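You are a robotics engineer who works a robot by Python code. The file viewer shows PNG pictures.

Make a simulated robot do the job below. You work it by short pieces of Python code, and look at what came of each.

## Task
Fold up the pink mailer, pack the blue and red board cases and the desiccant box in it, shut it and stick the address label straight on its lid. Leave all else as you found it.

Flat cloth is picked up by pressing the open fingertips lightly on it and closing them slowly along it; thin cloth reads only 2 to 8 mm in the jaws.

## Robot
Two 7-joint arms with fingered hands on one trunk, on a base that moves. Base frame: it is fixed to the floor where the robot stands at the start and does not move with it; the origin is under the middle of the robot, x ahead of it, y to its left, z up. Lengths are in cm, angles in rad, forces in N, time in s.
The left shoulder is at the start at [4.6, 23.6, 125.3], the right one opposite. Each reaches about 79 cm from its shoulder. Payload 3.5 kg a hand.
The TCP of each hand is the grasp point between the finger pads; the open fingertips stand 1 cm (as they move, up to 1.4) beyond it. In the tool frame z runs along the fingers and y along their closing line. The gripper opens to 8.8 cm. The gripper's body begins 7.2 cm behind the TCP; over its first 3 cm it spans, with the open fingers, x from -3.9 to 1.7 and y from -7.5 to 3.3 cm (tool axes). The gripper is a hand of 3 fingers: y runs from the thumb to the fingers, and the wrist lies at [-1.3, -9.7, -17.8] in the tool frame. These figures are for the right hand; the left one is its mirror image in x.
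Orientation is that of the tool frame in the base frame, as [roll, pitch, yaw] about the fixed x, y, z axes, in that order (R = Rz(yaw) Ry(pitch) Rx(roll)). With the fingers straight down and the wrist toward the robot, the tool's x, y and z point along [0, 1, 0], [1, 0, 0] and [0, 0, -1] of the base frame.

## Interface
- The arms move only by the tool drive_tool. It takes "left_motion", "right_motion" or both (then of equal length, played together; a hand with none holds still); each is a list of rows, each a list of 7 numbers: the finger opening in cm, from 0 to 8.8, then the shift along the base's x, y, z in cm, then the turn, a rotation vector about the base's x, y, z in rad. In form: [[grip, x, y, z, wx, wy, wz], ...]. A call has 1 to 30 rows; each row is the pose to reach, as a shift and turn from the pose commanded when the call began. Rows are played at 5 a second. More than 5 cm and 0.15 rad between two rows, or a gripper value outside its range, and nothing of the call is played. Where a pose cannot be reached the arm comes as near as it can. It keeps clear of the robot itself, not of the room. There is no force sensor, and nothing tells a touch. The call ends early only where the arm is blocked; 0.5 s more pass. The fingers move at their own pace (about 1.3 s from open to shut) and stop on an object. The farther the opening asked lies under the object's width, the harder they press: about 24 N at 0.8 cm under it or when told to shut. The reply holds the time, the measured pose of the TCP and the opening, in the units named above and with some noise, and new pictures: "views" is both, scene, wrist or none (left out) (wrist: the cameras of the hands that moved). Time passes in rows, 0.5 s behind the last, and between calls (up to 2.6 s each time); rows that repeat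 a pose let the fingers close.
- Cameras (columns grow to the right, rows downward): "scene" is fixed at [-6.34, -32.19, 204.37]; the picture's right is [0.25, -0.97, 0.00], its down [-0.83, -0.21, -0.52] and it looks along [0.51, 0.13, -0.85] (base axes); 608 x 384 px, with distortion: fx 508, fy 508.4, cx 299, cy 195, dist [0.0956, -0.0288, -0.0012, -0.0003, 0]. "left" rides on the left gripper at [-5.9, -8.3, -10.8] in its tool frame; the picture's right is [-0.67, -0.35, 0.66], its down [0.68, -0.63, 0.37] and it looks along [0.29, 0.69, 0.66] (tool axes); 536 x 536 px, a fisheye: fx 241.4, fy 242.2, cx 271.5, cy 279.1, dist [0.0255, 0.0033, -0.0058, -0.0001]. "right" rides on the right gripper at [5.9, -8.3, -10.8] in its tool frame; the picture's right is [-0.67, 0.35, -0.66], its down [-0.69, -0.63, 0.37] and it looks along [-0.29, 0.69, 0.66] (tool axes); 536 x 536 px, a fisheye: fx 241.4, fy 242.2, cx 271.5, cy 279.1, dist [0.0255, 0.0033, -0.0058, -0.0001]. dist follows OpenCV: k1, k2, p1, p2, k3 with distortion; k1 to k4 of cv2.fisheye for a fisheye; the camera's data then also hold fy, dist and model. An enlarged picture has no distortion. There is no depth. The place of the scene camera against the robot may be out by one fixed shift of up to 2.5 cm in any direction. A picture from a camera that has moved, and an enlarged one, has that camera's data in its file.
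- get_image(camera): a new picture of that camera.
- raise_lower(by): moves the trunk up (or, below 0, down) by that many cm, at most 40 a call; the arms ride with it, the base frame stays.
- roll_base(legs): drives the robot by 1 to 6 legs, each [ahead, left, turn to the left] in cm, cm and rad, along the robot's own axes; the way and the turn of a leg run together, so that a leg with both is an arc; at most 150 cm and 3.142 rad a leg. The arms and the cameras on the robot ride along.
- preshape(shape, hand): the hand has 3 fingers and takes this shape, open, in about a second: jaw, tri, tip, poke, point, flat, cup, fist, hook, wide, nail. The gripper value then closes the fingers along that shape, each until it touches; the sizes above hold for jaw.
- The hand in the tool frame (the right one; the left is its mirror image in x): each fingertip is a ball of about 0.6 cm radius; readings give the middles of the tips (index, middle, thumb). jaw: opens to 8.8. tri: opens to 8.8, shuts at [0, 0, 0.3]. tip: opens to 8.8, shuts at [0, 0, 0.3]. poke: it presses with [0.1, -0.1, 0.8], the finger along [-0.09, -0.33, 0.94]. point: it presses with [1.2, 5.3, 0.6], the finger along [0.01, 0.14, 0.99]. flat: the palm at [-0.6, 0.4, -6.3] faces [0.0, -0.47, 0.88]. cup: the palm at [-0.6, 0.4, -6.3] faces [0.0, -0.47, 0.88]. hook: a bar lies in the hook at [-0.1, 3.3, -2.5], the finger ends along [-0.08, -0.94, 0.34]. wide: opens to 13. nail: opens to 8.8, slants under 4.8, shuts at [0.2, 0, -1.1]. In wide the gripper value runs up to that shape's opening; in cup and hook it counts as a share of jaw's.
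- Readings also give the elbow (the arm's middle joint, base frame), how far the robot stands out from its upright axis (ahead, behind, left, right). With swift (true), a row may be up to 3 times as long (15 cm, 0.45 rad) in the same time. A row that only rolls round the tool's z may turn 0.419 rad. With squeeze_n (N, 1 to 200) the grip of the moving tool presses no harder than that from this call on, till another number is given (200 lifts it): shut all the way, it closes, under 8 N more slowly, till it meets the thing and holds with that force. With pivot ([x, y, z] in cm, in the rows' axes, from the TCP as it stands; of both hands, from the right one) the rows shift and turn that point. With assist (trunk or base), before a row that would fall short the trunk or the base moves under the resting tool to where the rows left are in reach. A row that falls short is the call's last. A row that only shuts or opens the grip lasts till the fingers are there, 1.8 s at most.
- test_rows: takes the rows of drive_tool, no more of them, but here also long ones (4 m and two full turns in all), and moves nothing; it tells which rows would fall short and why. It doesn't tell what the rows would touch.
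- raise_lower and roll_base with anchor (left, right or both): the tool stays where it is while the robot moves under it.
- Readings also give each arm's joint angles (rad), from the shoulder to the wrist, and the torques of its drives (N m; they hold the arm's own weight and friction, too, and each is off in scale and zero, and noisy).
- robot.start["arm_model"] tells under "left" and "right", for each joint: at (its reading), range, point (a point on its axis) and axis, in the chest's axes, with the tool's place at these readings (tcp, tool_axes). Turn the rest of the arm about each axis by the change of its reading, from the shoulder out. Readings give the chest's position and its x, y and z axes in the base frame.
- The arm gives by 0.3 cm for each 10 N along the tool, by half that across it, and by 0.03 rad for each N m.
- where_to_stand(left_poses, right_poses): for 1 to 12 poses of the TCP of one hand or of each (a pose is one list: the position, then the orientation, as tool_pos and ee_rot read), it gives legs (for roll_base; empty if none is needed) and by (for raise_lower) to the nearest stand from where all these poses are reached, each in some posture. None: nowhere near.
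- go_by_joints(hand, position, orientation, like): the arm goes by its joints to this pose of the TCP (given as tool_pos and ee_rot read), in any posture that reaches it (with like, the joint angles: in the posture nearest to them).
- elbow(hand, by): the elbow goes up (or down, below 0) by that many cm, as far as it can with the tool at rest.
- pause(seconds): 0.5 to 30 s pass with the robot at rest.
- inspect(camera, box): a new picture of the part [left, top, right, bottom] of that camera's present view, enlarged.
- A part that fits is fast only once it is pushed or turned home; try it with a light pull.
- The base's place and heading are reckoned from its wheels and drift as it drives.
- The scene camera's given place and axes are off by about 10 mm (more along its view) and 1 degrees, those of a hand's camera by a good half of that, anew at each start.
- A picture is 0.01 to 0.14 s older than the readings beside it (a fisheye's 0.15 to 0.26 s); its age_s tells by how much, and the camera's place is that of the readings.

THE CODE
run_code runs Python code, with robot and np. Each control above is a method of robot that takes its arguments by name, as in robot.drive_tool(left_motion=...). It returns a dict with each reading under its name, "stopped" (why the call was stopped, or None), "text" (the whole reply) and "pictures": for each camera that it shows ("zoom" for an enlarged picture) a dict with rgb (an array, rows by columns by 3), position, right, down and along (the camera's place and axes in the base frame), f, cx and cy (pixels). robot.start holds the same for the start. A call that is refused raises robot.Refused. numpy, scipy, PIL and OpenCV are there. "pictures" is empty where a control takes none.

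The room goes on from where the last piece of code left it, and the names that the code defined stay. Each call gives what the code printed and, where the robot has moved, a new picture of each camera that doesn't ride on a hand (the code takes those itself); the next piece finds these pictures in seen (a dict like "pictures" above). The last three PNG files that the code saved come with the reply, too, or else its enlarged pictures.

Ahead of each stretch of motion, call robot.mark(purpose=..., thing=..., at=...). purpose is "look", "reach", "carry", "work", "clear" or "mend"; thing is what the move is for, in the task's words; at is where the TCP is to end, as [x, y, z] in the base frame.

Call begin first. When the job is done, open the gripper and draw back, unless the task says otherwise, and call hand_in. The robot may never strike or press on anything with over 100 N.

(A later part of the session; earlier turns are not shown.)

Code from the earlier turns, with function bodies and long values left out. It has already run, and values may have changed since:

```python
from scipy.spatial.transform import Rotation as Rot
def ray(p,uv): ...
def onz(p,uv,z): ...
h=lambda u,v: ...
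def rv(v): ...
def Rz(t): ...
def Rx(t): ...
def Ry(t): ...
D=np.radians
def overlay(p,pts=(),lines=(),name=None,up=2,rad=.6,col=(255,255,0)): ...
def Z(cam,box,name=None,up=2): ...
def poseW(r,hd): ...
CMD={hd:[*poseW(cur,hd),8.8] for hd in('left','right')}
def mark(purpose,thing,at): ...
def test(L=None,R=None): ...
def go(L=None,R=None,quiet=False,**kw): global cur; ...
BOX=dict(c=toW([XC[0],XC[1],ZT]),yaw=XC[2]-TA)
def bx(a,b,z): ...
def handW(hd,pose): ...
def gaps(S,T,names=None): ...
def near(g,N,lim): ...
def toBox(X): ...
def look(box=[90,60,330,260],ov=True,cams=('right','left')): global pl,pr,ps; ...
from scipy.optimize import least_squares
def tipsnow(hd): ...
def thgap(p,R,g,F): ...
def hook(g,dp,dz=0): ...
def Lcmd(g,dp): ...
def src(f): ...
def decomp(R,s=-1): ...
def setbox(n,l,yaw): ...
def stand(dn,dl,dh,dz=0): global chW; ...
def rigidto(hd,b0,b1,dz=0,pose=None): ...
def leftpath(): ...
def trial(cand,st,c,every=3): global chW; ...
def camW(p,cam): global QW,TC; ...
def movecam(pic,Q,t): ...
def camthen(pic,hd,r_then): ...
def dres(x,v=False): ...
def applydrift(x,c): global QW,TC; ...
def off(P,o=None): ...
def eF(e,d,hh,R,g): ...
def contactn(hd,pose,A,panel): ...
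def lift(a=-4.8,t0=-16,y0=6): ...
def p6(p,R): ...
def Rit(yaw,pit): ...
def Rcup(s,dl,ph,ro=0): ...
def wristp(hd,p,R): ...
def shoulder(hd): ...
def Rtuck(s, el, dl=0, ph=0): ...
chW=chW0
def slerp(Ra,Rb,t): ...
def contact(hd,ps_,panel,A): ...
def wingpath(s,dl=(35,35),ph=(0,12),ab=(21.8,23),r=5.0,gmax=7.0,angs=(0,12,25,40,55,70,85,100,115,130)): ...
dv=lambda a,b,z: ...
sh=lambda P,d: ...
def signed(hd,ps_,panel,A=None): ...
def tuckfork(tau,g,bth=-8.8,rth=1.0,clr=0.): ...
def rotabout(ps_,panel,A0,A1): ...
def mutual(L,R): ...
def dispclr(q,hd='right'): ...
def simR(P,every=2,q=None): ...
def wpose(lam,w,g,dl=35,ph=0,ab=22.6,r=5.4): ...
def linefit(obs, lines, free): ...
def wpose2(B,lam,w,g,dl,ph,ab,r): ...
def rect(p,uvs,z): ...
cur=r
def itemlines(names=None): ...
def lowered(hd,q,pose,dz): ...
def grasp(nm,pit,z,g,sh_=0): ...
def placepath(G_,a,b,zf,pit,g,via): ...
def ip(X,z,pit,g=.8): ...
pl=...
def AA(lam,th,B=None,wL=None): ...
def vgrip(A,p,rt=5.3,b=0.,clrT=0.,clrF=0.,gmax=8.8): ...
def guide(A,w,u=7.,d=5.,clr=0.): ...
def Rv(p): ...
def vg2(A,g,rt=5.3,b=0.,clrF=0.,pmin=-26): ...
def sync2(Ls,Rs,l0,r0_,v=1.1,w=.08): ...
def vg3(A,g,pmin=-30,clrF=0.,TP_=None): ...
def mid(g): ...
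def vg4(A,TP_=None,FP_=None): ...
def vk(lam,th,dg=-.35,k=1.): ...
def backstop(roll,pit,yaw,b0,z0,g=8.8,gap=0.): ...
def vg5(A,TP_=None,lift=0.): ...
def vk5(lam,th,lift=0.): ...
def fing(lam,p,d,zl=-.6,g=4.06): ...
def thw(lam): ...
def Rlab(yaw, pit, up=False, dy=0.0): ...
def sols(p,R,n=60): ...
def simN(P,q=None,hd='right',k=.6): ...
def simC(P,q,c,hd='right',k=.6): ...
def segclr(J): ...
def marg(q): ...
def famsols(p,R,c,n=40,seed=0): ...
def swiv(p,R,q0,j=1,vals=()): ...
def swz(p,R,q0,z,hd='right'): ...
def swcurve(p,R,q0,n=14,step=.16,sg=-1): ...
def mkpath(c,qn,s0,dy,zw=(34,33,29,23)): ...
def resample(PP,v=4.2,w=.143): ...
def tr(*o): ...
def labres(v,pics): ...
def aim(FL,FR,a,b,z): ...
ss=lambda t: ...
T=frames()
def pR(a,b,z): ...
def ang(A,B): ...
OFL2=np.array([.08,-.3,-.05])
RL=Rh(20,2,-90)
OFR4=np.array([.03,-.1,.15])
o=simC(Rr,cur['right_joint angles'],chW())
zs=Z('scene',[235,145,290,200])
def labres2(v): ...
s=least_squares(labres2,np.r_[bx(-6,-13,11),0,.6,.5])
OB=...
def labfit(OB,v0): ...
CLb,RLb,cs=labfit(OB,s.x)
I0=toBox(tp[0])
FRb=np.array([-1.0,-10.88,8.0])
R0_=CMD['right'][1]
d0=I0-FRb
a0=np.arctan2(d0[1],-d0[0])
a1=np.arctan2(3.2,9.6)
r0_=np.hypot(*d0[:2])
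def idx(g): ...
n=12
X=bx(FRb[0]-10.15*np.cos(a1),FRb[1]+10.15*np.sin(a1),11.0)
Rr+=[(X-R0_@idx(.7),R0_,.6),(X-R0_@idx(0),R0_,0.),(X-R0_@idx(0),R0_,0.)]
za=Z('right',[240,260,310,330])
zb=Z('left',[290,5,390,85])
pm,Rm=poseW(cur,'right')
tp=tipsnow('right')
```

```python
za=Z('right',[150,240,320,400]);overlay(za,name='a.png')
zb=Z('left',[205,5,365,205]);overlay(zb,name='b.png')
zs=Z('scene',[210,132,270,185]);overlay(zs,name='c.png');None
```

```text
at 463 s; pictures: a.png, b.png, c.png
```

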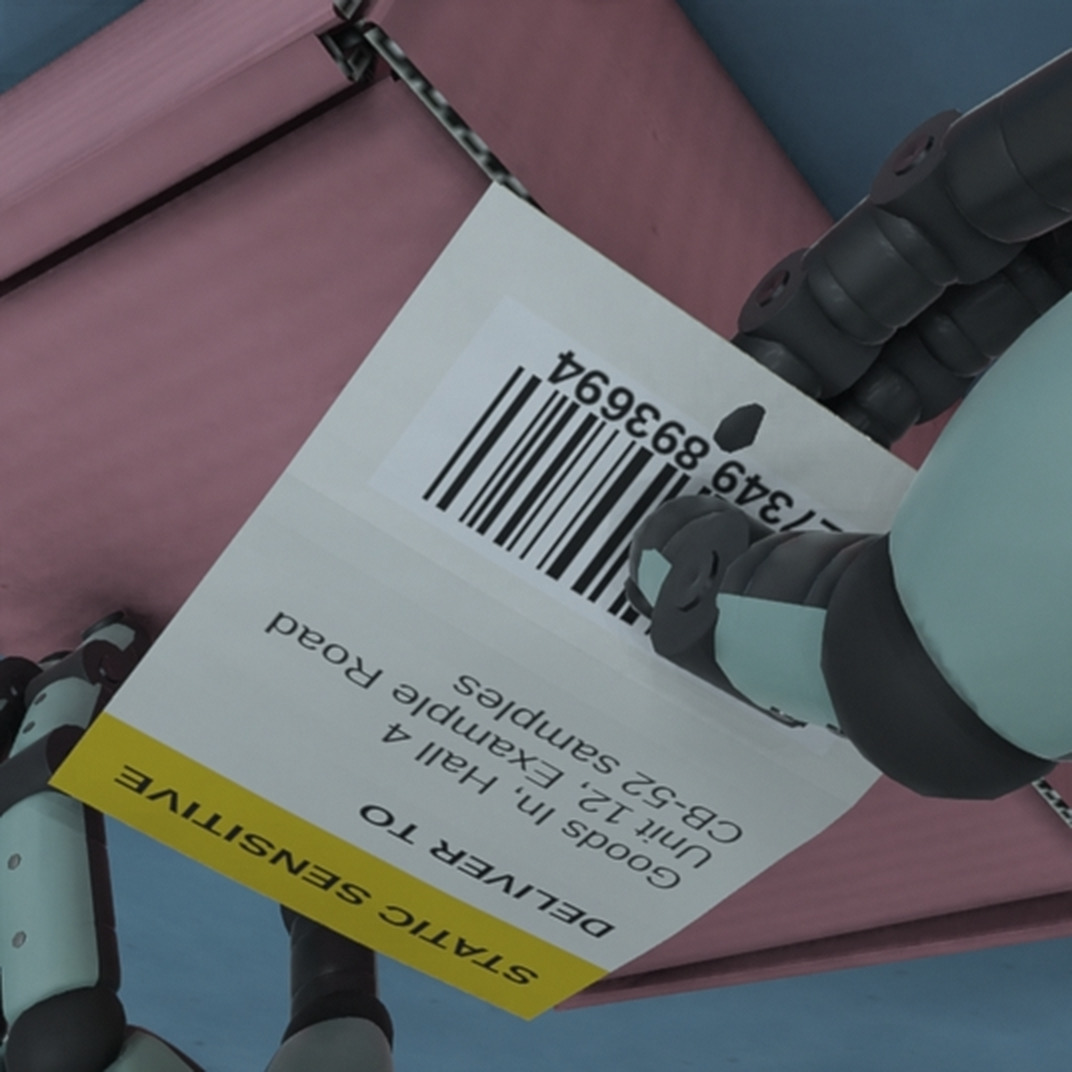

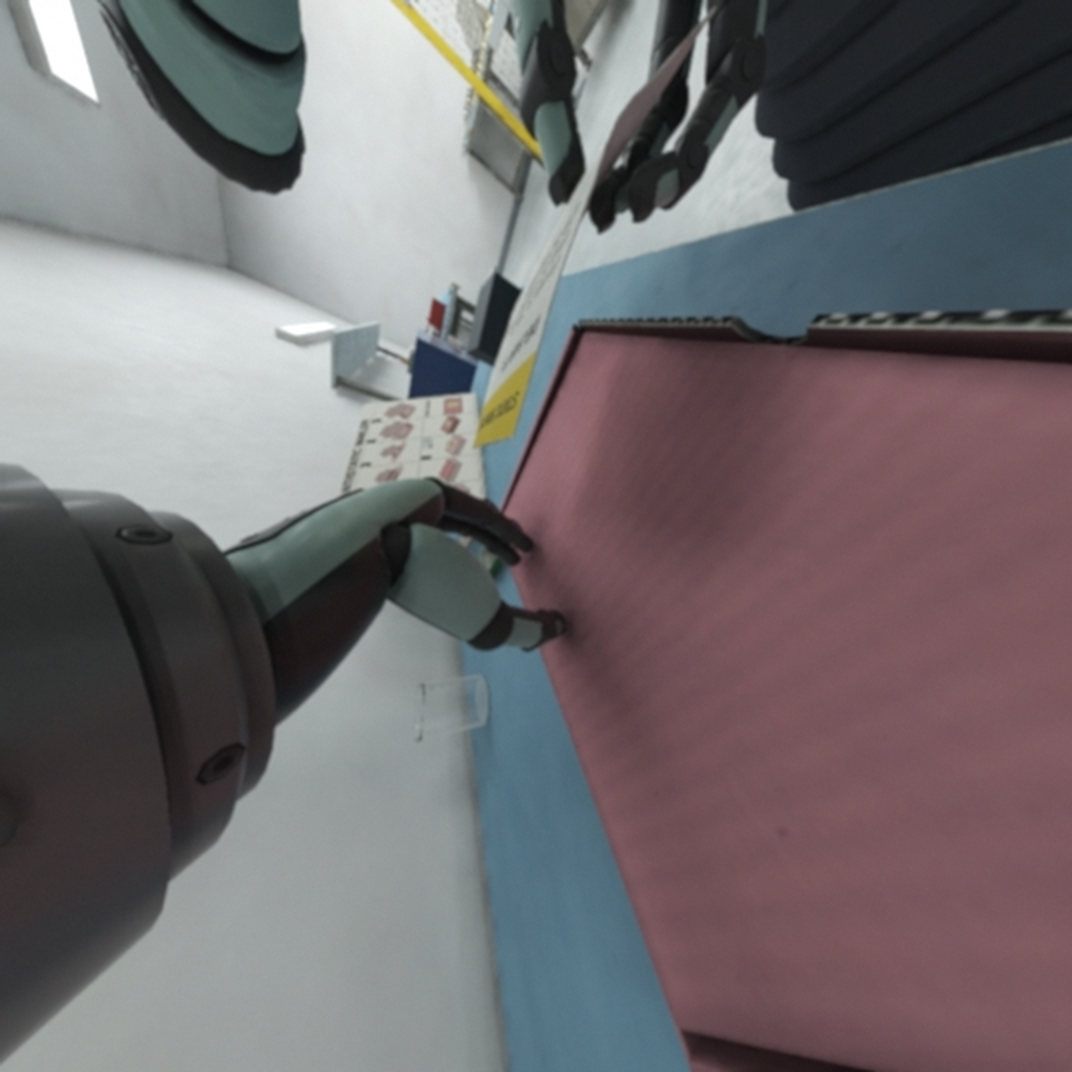

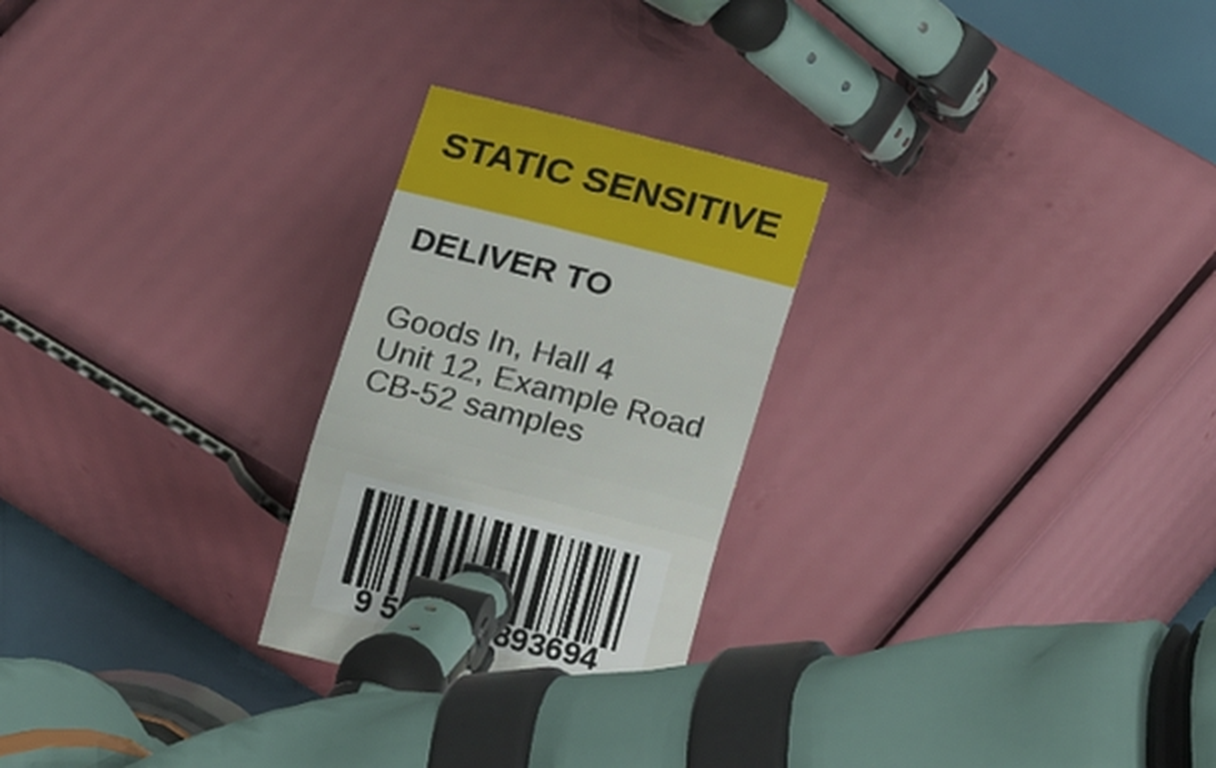

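```python
SL=11.43/3;HW=3.81
def chain(v):
    # v: near-edge centre, yaw, pitch (down +), roll, bend1, bend2, twist1
    R0=Rz(v[3])@Ry(v[4])@Rx(v[5]);p1=v[:3]+R0[:,0]*SL;R1=R0@Ry(v[6])@Rx(v[8]);p2=p1+R1[:,0]*SL;R2=R1@Ry(v[7]);return [(v[:3],R0),(p1,R1),(p2,R2)]
def lpt(v,s,w):
    i=min(2,int(s/SL));p,R=chain(v)[i];return p+R@np.array([s-i*SL,w,0])
def lwire(v): return [np.array([lpt(v,s,w) for s,w in[(i*SL,HW) for i in(0,1,2,2.999)]+[(i*SL,-HW) for i in(2.999,2,1,0)]+[(0,HW)]])]
def lfit(OB,v0,wt=.5):
    def res(v): return np.r_[np.concatenate([np.cross(lpt(v,s,w)-p['position'],ray(p,h(*uv))) for p,uv,s,w in OB]),wt*v[8],wt*(v[7]-.25*v[6])]
    s=least_squares(res,v0,loss='soft_l1',f_scale=.2);v=s.x;print('res',np.linalg.norm(s.fun[:-2].reshape(-1,3),axis=1).round(2))
    print('near c',toBox(v[:3]).round(2),'yaw %.1f pitch %.1f roll %.1f bends %.1f %.1f twist %.1f'%(np.degrees(v[3]-BOX['yaw']),*np.degrees(v[4:])))
    print('FL',toBox(lpt(v,11.42,HW)).round(2),'FR',toBox(lpt(v,11.42,-HW)).round(2));return v
OB=[(za,(499,181),0,-HW),(za,(47,781),11.42,-HW),(za,(528,1021),11.42,HW),(za,(104,712),9.23,-HW),(za,(610,969),9.23,HW),
(zs,(432,85),11.42,HW),(zs,(829,183),11.42,-HW),(zs,(258,643),0,HW),(zs,(397,190),9.23,HW),(zs,(795,287),9.23,-HW),(zb,(514,437),11.42,HW),(zb,(474,446),11.42,-HW),(pl,(711,27),0,HW)]
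LV=lfit(OB,np.r_[bx(-12,-8,10),.3,-.3,0,.4,.1,0])
tp=pm+np.array(cur['right_fingertips'])@Rm.T;print('tips box',toBox(tp).round(2));p_,R_=chain(LV)[0];print('tips in strip',((tp-p_)@R_).round(2));print('strip axes in tool',(Rm.T@R_).round(2))
overlay(za,lines=lwire(LV),pts=tp,name='a.png');overlay(pl,lines=lwire(LV),pts=tp,name='b.png');None
```

```text
res [0.2  0.26 0.27 0.19 0.19 0.31 0.21 0.09 0.21 0.12 0.16 0.42 0.8 ]
near c [-11.73  -7.42  10.81] yaw 16.5 pitch -32.3 roll 12.7 bends 31.6 -6.9 twist -4.4
FL [-3.15 -0.1  13.89] FR [-0.16 -7.06 13.06]
tips box [[-10.97  -7.15   9.21]
 [-11.53  -5.77   8.69]
 [ -9.99  -7.32  13.94]]
tips in strip [[-0.17 -0.35 -1.74]
 [-0.57  1.02 -2.42]
 [ 3.11 -0.    1.79]]
strip axes in tool [[-0.15 -0.98  0.12]
 [-0.67  0.01 -0.74]
 [ 0.72 -0.19 -0.66]]
at 463 s; pictures: a.png, b.png
```

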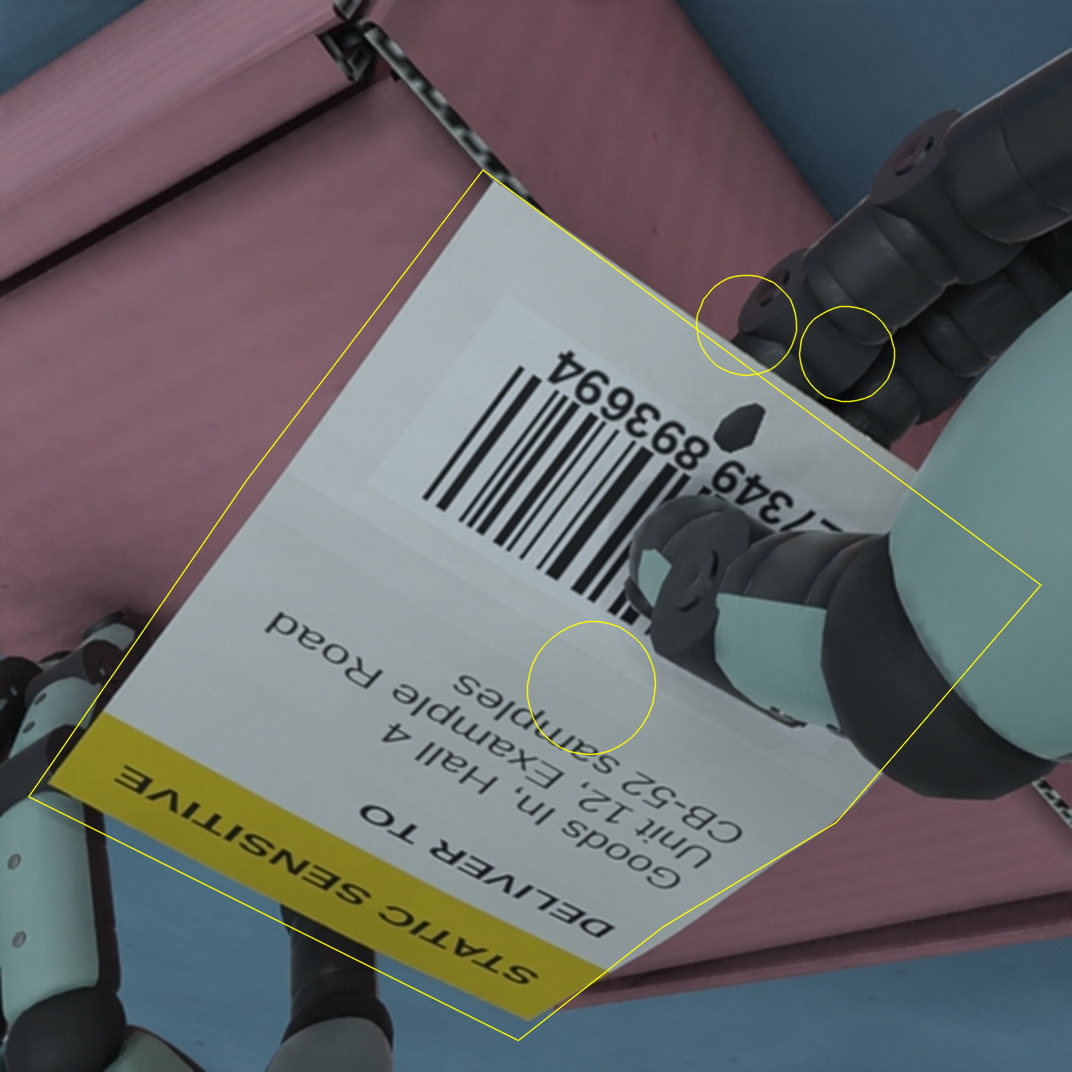

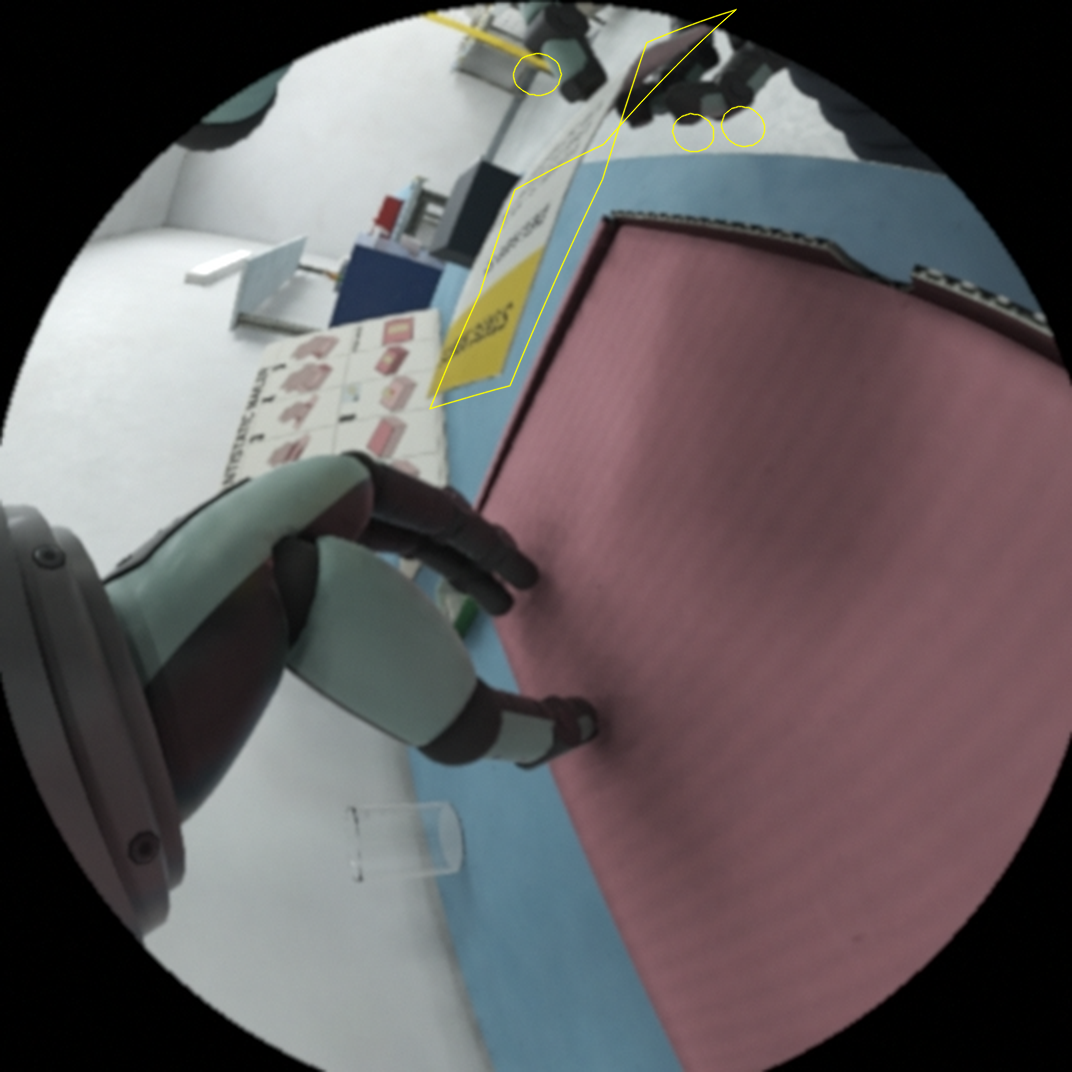

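```python
l0=(CMD['left'][0]+OFL2,CMD['left'][1],4.5);r0p=(CMD['right'][0]+OFR4,CMD['right'][1],2.2)
Ll=[(bx(4.6,-2.1,10),RL,4.5),(bx(4.8,0,11.8),RL,4.5),(bx(4.8,3.5,12.8),RL,4.5),(bx(4.6,7,13.2),RL,4.5),(bx(4.5,8.5,13.2),RL,4.5)]
R2=rv(dv(0,1,0)*D(8))@rv(dv(1,0,0)*D(-8))@Rz(D(-16))@r0p[1]
def idx(g): return np.array([.55,.6+4.3*g/8.8,.3])
Xi0=r0p[0]+r0p[1]@idx(2.2);Xi1=bx(-4.8,-2.45,12.2);print(toBox(Xi0))
Rr=[(r0p[0],r0p[1],2.2)]*2
for t in(.1,.27,.47,.67,.85,.96,1):
    R=slerp(r0p[1],R2,t);g=2.2+2*min(1,t*1.4);Rr.append((Xi0+(Xi1-Xi0)*t+[0,0,.8*np.sin(np.pi*t)]-R@idx(g),R,g))
for x in Rr[::2]: S,N=handW('right',x);print(toBox(x[0]).round(1),round(x[2],1),near(gaps(S,T),N,2))
print(mutual(Ll,Rr));o=simC(Rr,cur['right_joint angles'],chW());print(o[-1][0])
if test(L=off(Ll,OFL2),R=off(Rr,OFR4)):
    mark('mend','address label',Rr[-1][0]);ok=go(L=off(Ll,OFL2),R=off(Rr,OFR4),squeeze_n=25);print(cur['right_fingertips'])
    zs=Z('scene',[205,108,282,170]);overlay(zs,name='c.png');zb=Z('left',[205,95,355,305]);overlay(zb,name='b.png');za=Z('right',[110,220,320,400]);overlay(za,name='a.png')
```

```text
[-10.87  -7.55   9.96]
Traceback (most recent call last):
  File "code317", line 9, in <module>
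    for x in Rr[::2]: S,N=handW('right',x);print(toBox(x[0]).round(1),round(x[2],1),near(gaps(S,T),N,2))
                          ~~~~~^^^^^^^^^^^
  File "code39", line 24, in handW
    S,N=handS(hd,pose[2]);return np.c_[S[:,:3]@pose[1].T+pose[0],S[:,3]],N
        ~~~~~^^^^^^^^^^^^
  File "code40", line 4, in handS
    S,N=_h(hd,g);u=g/8.8;m=np.where(N=='thumb')[0];w=np.exp(-((S[m,2]+1.8)/1.6)**2);S[m,1]-=.45*w*(1-u*u);return S,N
        ~~^^^^^^
  File "code39", line 11, in handS
    add('index',chain([(1.1,2.9,-6.5),lp((.85,2.5,-2.9),(.85,4.1,-3.1)),lp((.65,1.6,-1.1),(.65,4.75,-1.3)),(.5,.6+4.3*u,.28)],[.9,.75,.68,.6]))
                ~~~~~^^^^^^^^^^^^^^^^^^^^^^^^^^^^^^^^^^^^^^^^^^^^^^^^^^^^^^^^^^^^^^^^^^^^^^^^^^^^^^^^^^^^^^^^^^^^^^^^^^^^^^^^^^^^^^^^^^^^^^^^^
TypeError: chain() takes 1 positional argument but 2 were given
at 463 s; pictures: none, as the robot has not moved
```

```python
lchain=chain
def lpt(v,s,w):
    i=min(2,int(s/SL));p,R=lchain(v)[i];return p+R@np.array([s-i*SL,w,0])
import linecache
src=''.join(linecache.getlines('code39'));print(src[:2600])
```

```text
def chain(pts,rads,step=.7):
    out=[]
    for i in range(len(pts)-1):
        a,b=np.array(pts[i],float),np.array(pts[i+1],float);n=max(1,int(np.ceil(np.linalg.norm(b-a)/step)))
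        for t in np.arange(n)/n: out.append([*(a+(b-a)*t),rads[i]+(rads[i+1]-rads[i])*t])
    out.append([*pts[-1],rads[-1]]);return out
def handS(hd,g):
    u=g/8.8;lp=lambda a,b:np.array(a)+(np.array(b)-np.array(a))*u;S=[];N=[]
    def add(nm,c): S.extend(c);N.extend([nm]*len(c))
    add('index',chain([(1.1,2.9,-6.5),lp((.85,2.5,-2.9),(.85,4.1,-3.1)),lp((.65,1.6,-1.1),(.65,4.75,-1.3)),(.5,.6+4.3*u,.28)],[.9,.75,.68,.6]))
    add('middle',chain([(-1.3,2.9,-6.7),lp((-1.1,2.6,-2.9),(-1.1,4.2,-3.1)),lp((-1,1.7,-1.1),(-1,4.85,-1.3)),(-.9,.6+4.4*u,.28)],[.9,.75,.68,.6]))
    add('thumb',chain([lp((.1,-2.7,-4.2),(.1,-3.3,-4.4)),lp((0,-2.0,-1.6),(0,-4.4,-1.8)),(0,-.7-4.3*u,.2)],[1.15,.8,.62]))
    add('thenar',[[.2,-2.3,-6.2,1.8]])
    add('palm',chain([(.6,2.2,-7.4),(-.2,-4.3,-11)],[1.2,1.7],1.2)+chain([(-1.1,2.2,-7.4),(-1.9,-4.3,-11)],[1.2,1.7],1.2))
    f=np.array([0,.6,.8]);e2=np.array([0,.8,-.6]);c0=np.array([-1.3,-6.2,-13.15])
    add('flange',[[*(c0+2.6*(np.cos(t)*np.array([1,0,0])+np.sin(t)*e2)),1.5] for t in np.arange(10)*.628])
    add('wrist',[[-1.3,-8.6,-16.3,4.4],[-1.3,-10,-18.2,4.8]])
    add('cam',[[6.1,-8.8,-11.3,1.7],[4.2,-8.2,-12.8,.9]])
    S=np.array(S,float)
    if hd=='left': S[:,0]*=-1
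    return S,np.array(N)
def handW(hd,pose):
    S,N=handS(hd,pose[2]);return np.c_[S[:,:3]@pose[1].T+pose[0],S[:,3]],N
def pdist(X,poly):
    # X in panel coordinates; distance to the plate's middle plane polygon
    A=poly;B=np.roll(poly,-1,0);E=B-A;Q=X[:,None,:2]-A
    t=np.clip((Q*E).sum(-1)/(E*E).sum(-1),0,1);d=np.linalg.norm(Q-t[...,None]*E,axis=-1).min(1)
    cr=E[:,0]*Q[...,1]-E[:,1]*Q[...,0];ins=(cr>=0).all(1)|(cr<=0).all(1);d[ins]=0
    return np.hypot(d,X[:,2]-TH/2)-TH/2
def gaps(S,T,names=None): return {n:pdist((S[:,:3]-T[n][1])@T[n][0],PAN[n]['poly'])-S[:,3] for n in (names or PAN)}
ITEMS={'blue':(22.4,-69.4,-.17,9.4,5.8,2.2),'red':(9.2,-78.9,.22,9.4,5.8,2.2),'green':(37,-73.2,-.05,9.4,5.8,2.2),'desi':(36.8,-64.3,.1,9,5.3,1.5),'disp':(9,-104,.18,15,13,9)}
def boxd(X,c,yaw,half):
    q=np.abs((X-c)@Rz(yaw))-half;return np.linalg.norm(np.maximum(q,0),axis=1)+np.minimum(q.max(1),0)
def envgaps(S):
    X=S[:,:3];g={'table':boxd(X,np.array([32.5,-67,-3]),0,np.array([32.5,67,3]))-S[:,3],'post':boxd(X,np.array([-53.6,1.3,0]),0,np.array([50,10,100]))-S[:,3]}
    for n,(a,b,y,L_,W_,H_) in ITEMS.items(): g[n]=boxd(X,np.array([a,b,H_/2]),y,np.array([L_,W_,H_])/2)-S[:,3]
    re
at 463 s; pictures: none, as the robot has not moved
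```

```python
exec(src.split('def handS')[0])
for x in Rr[::2]: S,N=handW('right',x);print(toBox(x[0]).round(1),round(x[2],1),near(gaps(S,T),N,2))
m=mutual(Ll,Rr);print(m);o=simC(Rr,cur['right_joint angles'],chW());print(o[-1][0])
if m.min()>2.5 and test(L=off(Ll,OFL2),R=off(Rr,OFR4)):
    mark('mend','address label',Rr[-1][0]);ok=go(L=off(Ll,OFL2),R=off(Rr,OFR4),squeeze_n=25);print(cur['right_fingertips'])
    zs=Z('scene',[205,108,282,170]);overlay(zs,name='c.png');zb=Z('left',[205,95,355,305]);overlay(zb,name='b.png');za=Z('right',[110,220,320,400]);overlay(za,name='a.png')
```

```text
[-10.9  -7.3  11.7] 2.2 
[-10.2  -6.8  12.3] 2.5 
[-7.7 -4.8 14.2] 3.5 
[-5.2 -2.8 14.9] 4.2 
[-4.2 -2.  14.8] 4.2 
[10.6 11.9 12.7 13.1 12.2 10.3  8.8  7.9  7.6]
[ 1.23  0.14 -1.46  1.51  1.26 -1.98 -0.52]
test 9 ['every row is in reach']
  msg ["left joints allow a turn about the tool's z of: [3.142, -1.92]", "right joints allow a turn about the tool's z of: [2.793, -1.047]"]
t 466.5
  left W [ 21.38 -40.46  13.48] err [ 0.04 -0.24  0.23] [-0.2 -0.1  0.1] open 4.42 elb [-13. -28.  29.] 
     q [0.82, 0.466, -0.48, 1.127, 1.824, -1.513, -1.15] tq [14.8, 3.92, 3.02, 3.6, 0.25, 0.29, -0.02]
  right W [ 13.05 -51.13  14.78] err [ 0.16 -0.07  0.12] [-0.2 -0.1 -0.1] open 4.2 elb [  5. -77.  34.] 
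     q [1.197, 0.134, -1.415, 1.51, 1.251, -2.033, -0.529] tq [10.26, 1.58, 5.81, 1.93, -0.23, -0.31, -0.17]
[[0.52, 2.64, 0.29], [-0.86, 2.7, 0.29], [0.0, -2.78, 0.24]]
at 466 s; pictures: scene, c.png, b.png, a.png
```

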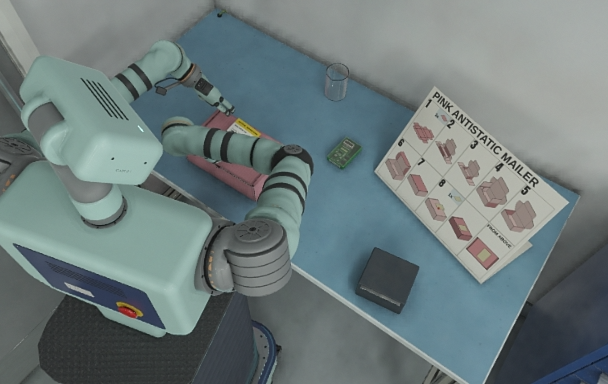

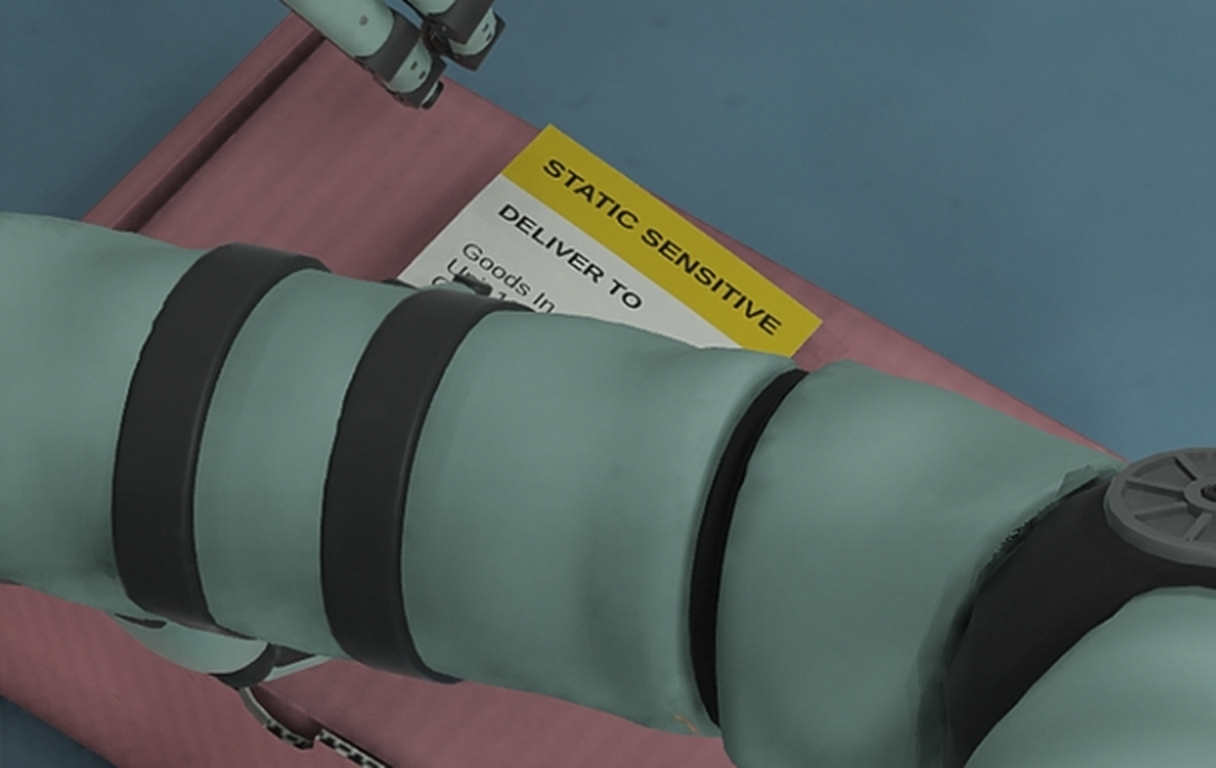

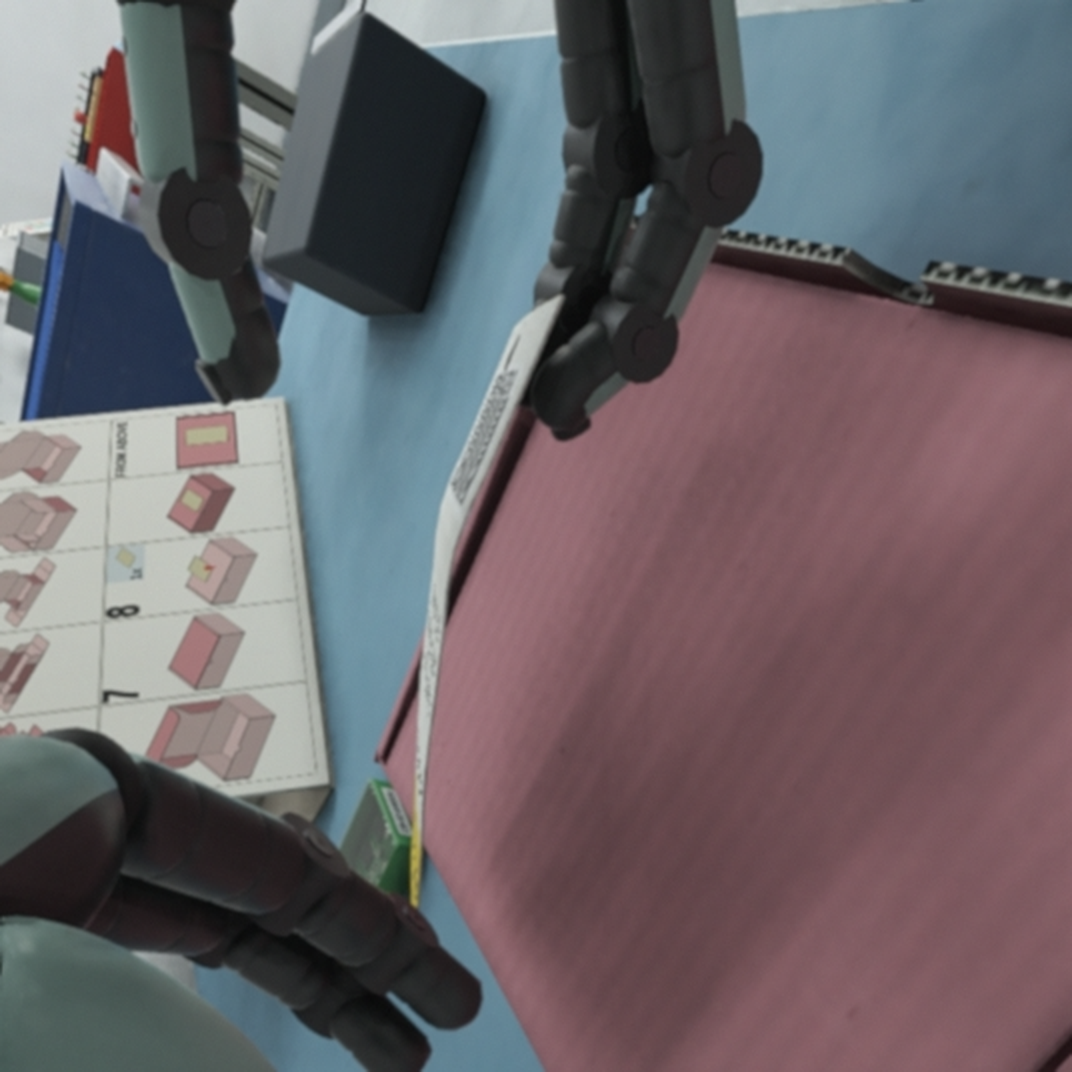

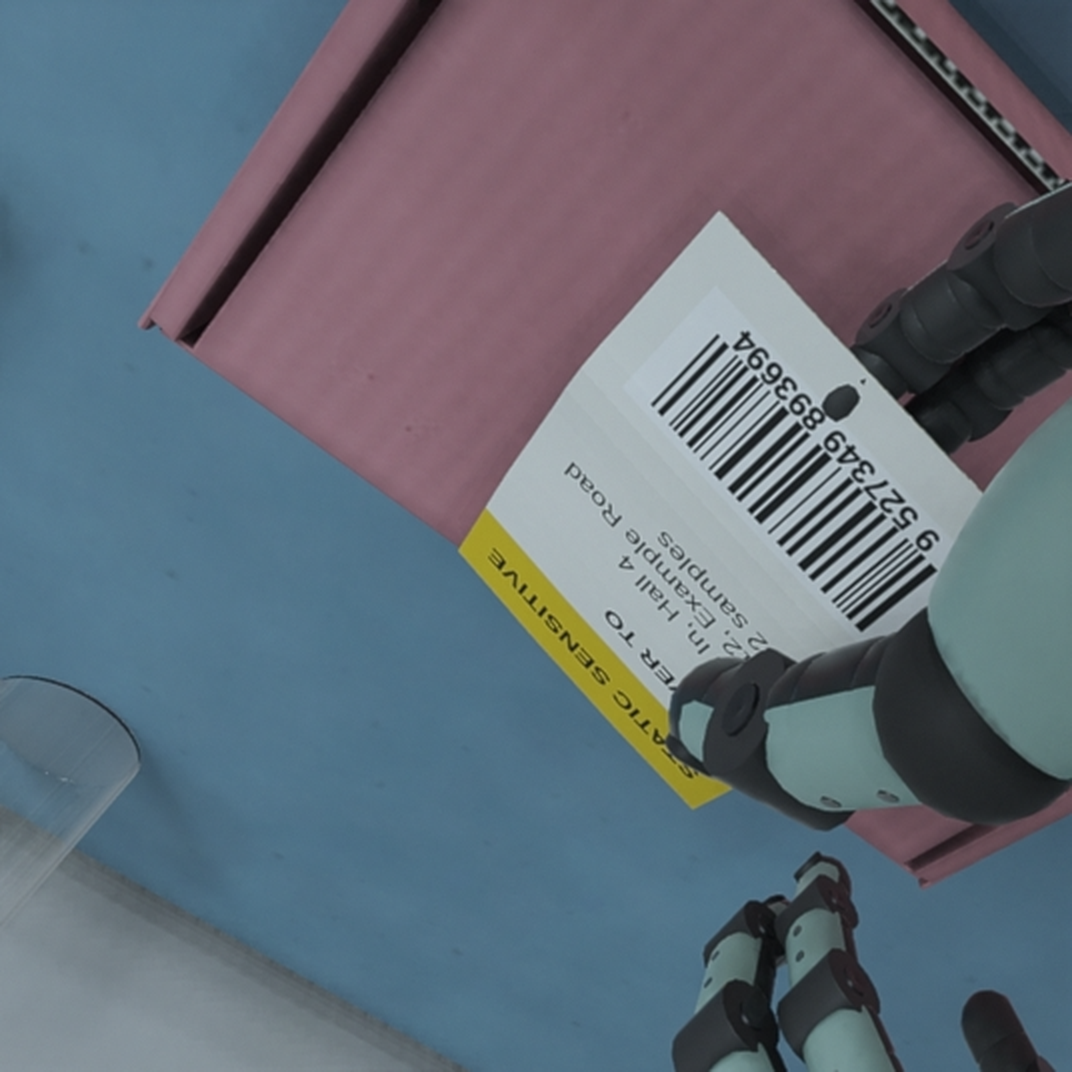

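```python
OB=[(za,(720,211),0,-HW),(za,(458,549),11.42,-HW),(za,(693,808),11.42,HW),(za,(486,509),9.23,-HW),
(zs,(549,123),11.42,HW),(zs,(823,321),11.42,-HW),(zs,(502,174),9.23,HW),(zb,(563,294),0,HW),(zb,(415,908),11.42,HW),(zb,(519,326),0,-HW)]
LV=lfit(OB,np.r_[bx(-5.8,-2,12.6),0,-.1,0,.35,.1,0])
pm,Rm=poseW(cur,'right');tp=pm+np.array(cur['right_fingertips'])@Rm.T;print('tips box',toBox(tp).round(2));p_,R_=lchain(LV)[0];print('tips in strip',((tp-p_)@R_).round(2));print('strip axes in tool',(Rm.T@R_).round(2))
print('tool ypr',(Rz(-BOX['yaw'])@Rm).round(2))
print('lid BR',[toBox(onz(za,h(195,347),7.95)),toBox(onz(za,h(913,870),7.95))])
overlay(za,lines=lwire(LV),pts=tp,name='a.png');overlay(zb,lines=lwire(LV),pts=tp,name='b.png');None
```

```text
res [0.1  0.18 0.07 0.25 0.15 0.14 0.14 0.03 0.67 0.04]
near c [-5.33 -2.03 12.76] yaw -4.3 pitch -19.5 roll 21.0 bends 45.3 -5.2 twist -1.3
FL [ 5.01  2.66 12.57] FR [ 5.47 -4.55 10.14]
tips box [[-4.67 -2.4  12.18]
 [-4.6  -1.02 12.14]
 [-2.94 -2.05 17.33]]
tips in strip [[ 0.46 -0.58 -0.6 ]
 [ 0.41  0.7  -1.13]
 [ 3.78  1.41  3.23]]
strip axes in tool [[ 0.   -0.94  0.35]
 [-0.62 -0.27 -0.73]
 [ 0.78 -0.21 -0.58]]
tool ypr [[-0.07 -0.32  0.94]
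 [-1.    0.03 -0.06]
 [-0.01 -0.95 -0.32]]
lid BR [array([  7.58, -11.36,   7.95]), array([ 7.62, 11.62,  7.95])]
at 466 s; pictures: a.png, b.png
```

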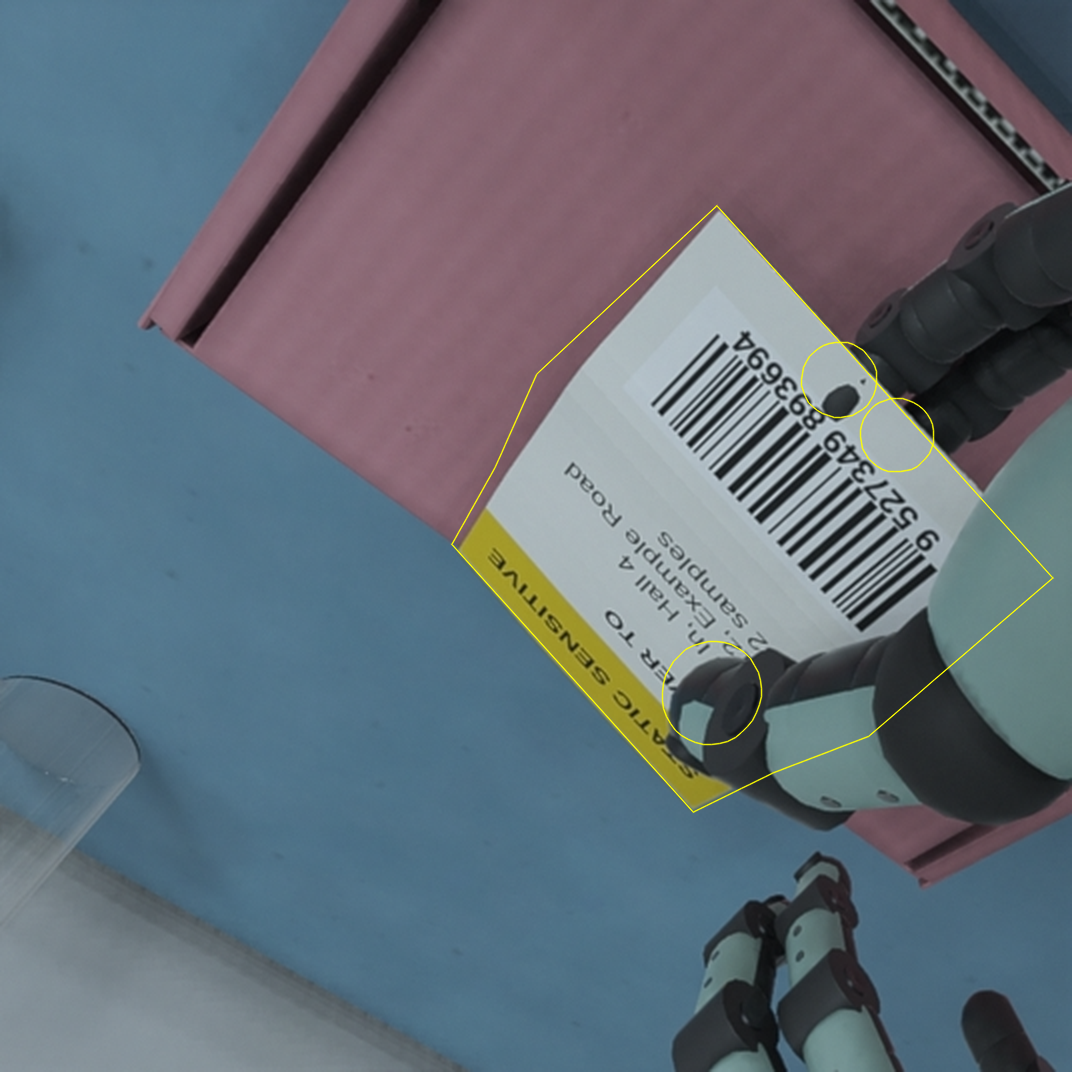

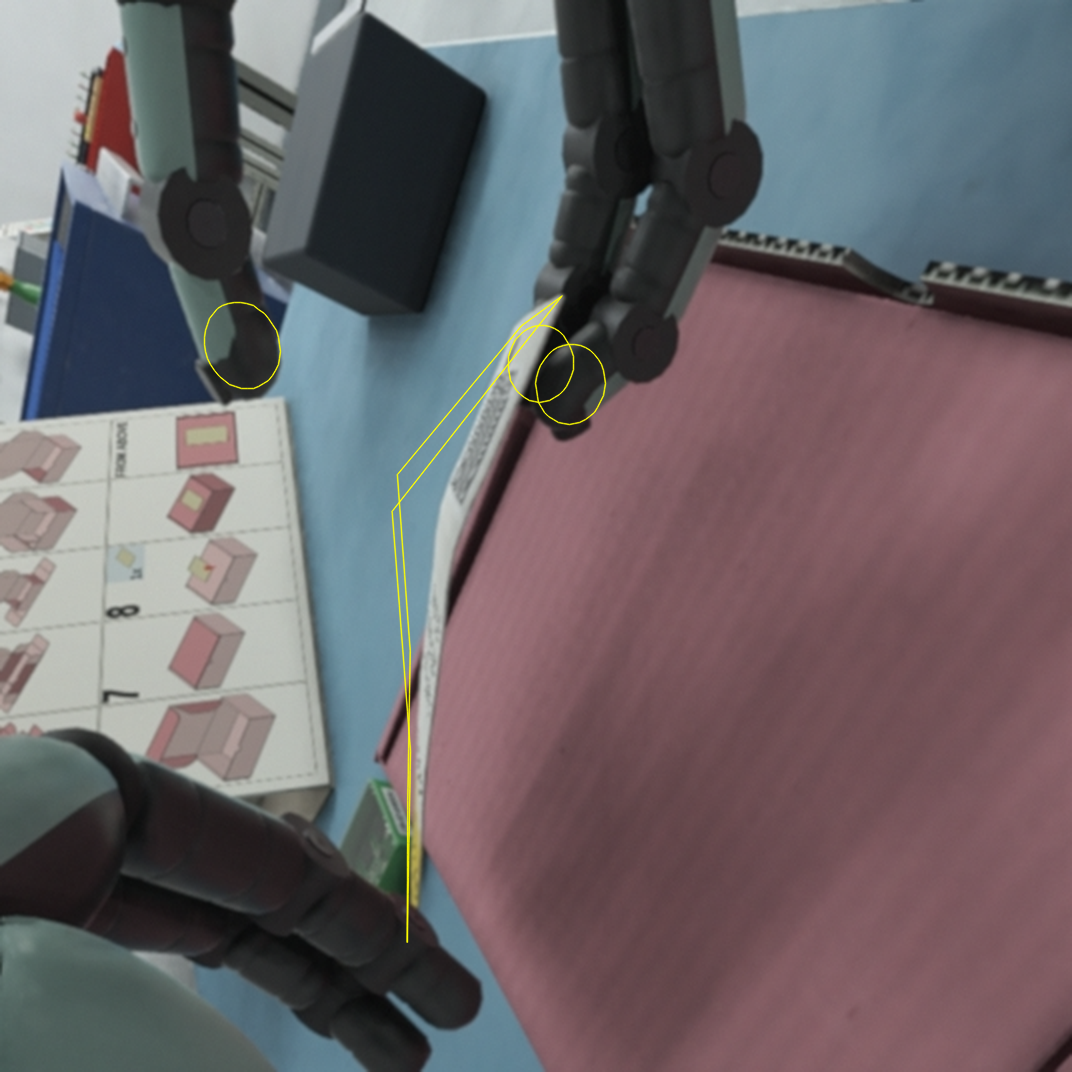

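```python
OB=[(za,(720,211),0,-HW),(za,(458,549),11.42,-HW),(za,(693,808),11.42,HW),(za,(486,509),9.23,-HW),(za,(578,372),SL,-HW),
(zs,(549,123),11.42,HW),(zs,(823,321),11.42,-HW),(zs,(502,174),9.23,HW),(zb,(563,294),0,HW),(zb,(519,326),0,-HW),(zb,(447,487),SL,-HW)]
LV=lfit(OB,np.r_[bx(-5.8,-2,12.6),0,-.1,.3,.35,.1,0])
p_,R_=lchain(LV)[0];print('tips in strip',((tp-p_)@R_).round(2));print('strip axes in tool',(Rm.T@R_).round(2))
overlay(za,lines=lwire(LV),pts=tp,name='a.png');overlay(zb,lines=lwire(LV),pts=tp,name='b.png');None
```

```text
res [0.05 0.04 0.04 0.07 0.07 0.02 0.06 0.11 0.03 0.11 0.35]
near c [-5.39 -1.91 12.83] yaw 2.0 pitch -2.3 roll 19.0 bends 18.6 0.8 twist -1.4
FL [ 5.47  2.9  12.08] FR [ 5.86 -4.35  9.76]
tips in strip [[ 0.68 -0.71 -0.47]
 [ 0.79  0.58 -0.96]
 [ 2.62  1.23  4.24]]
strip axes in tool [[-0.1  -0.94  0.32]
 [-0.36 -0.26 -0.9 ]
 [ 0.93 -0.2  -0.31]]
at 466 s; pictures: a.png, b.png
```

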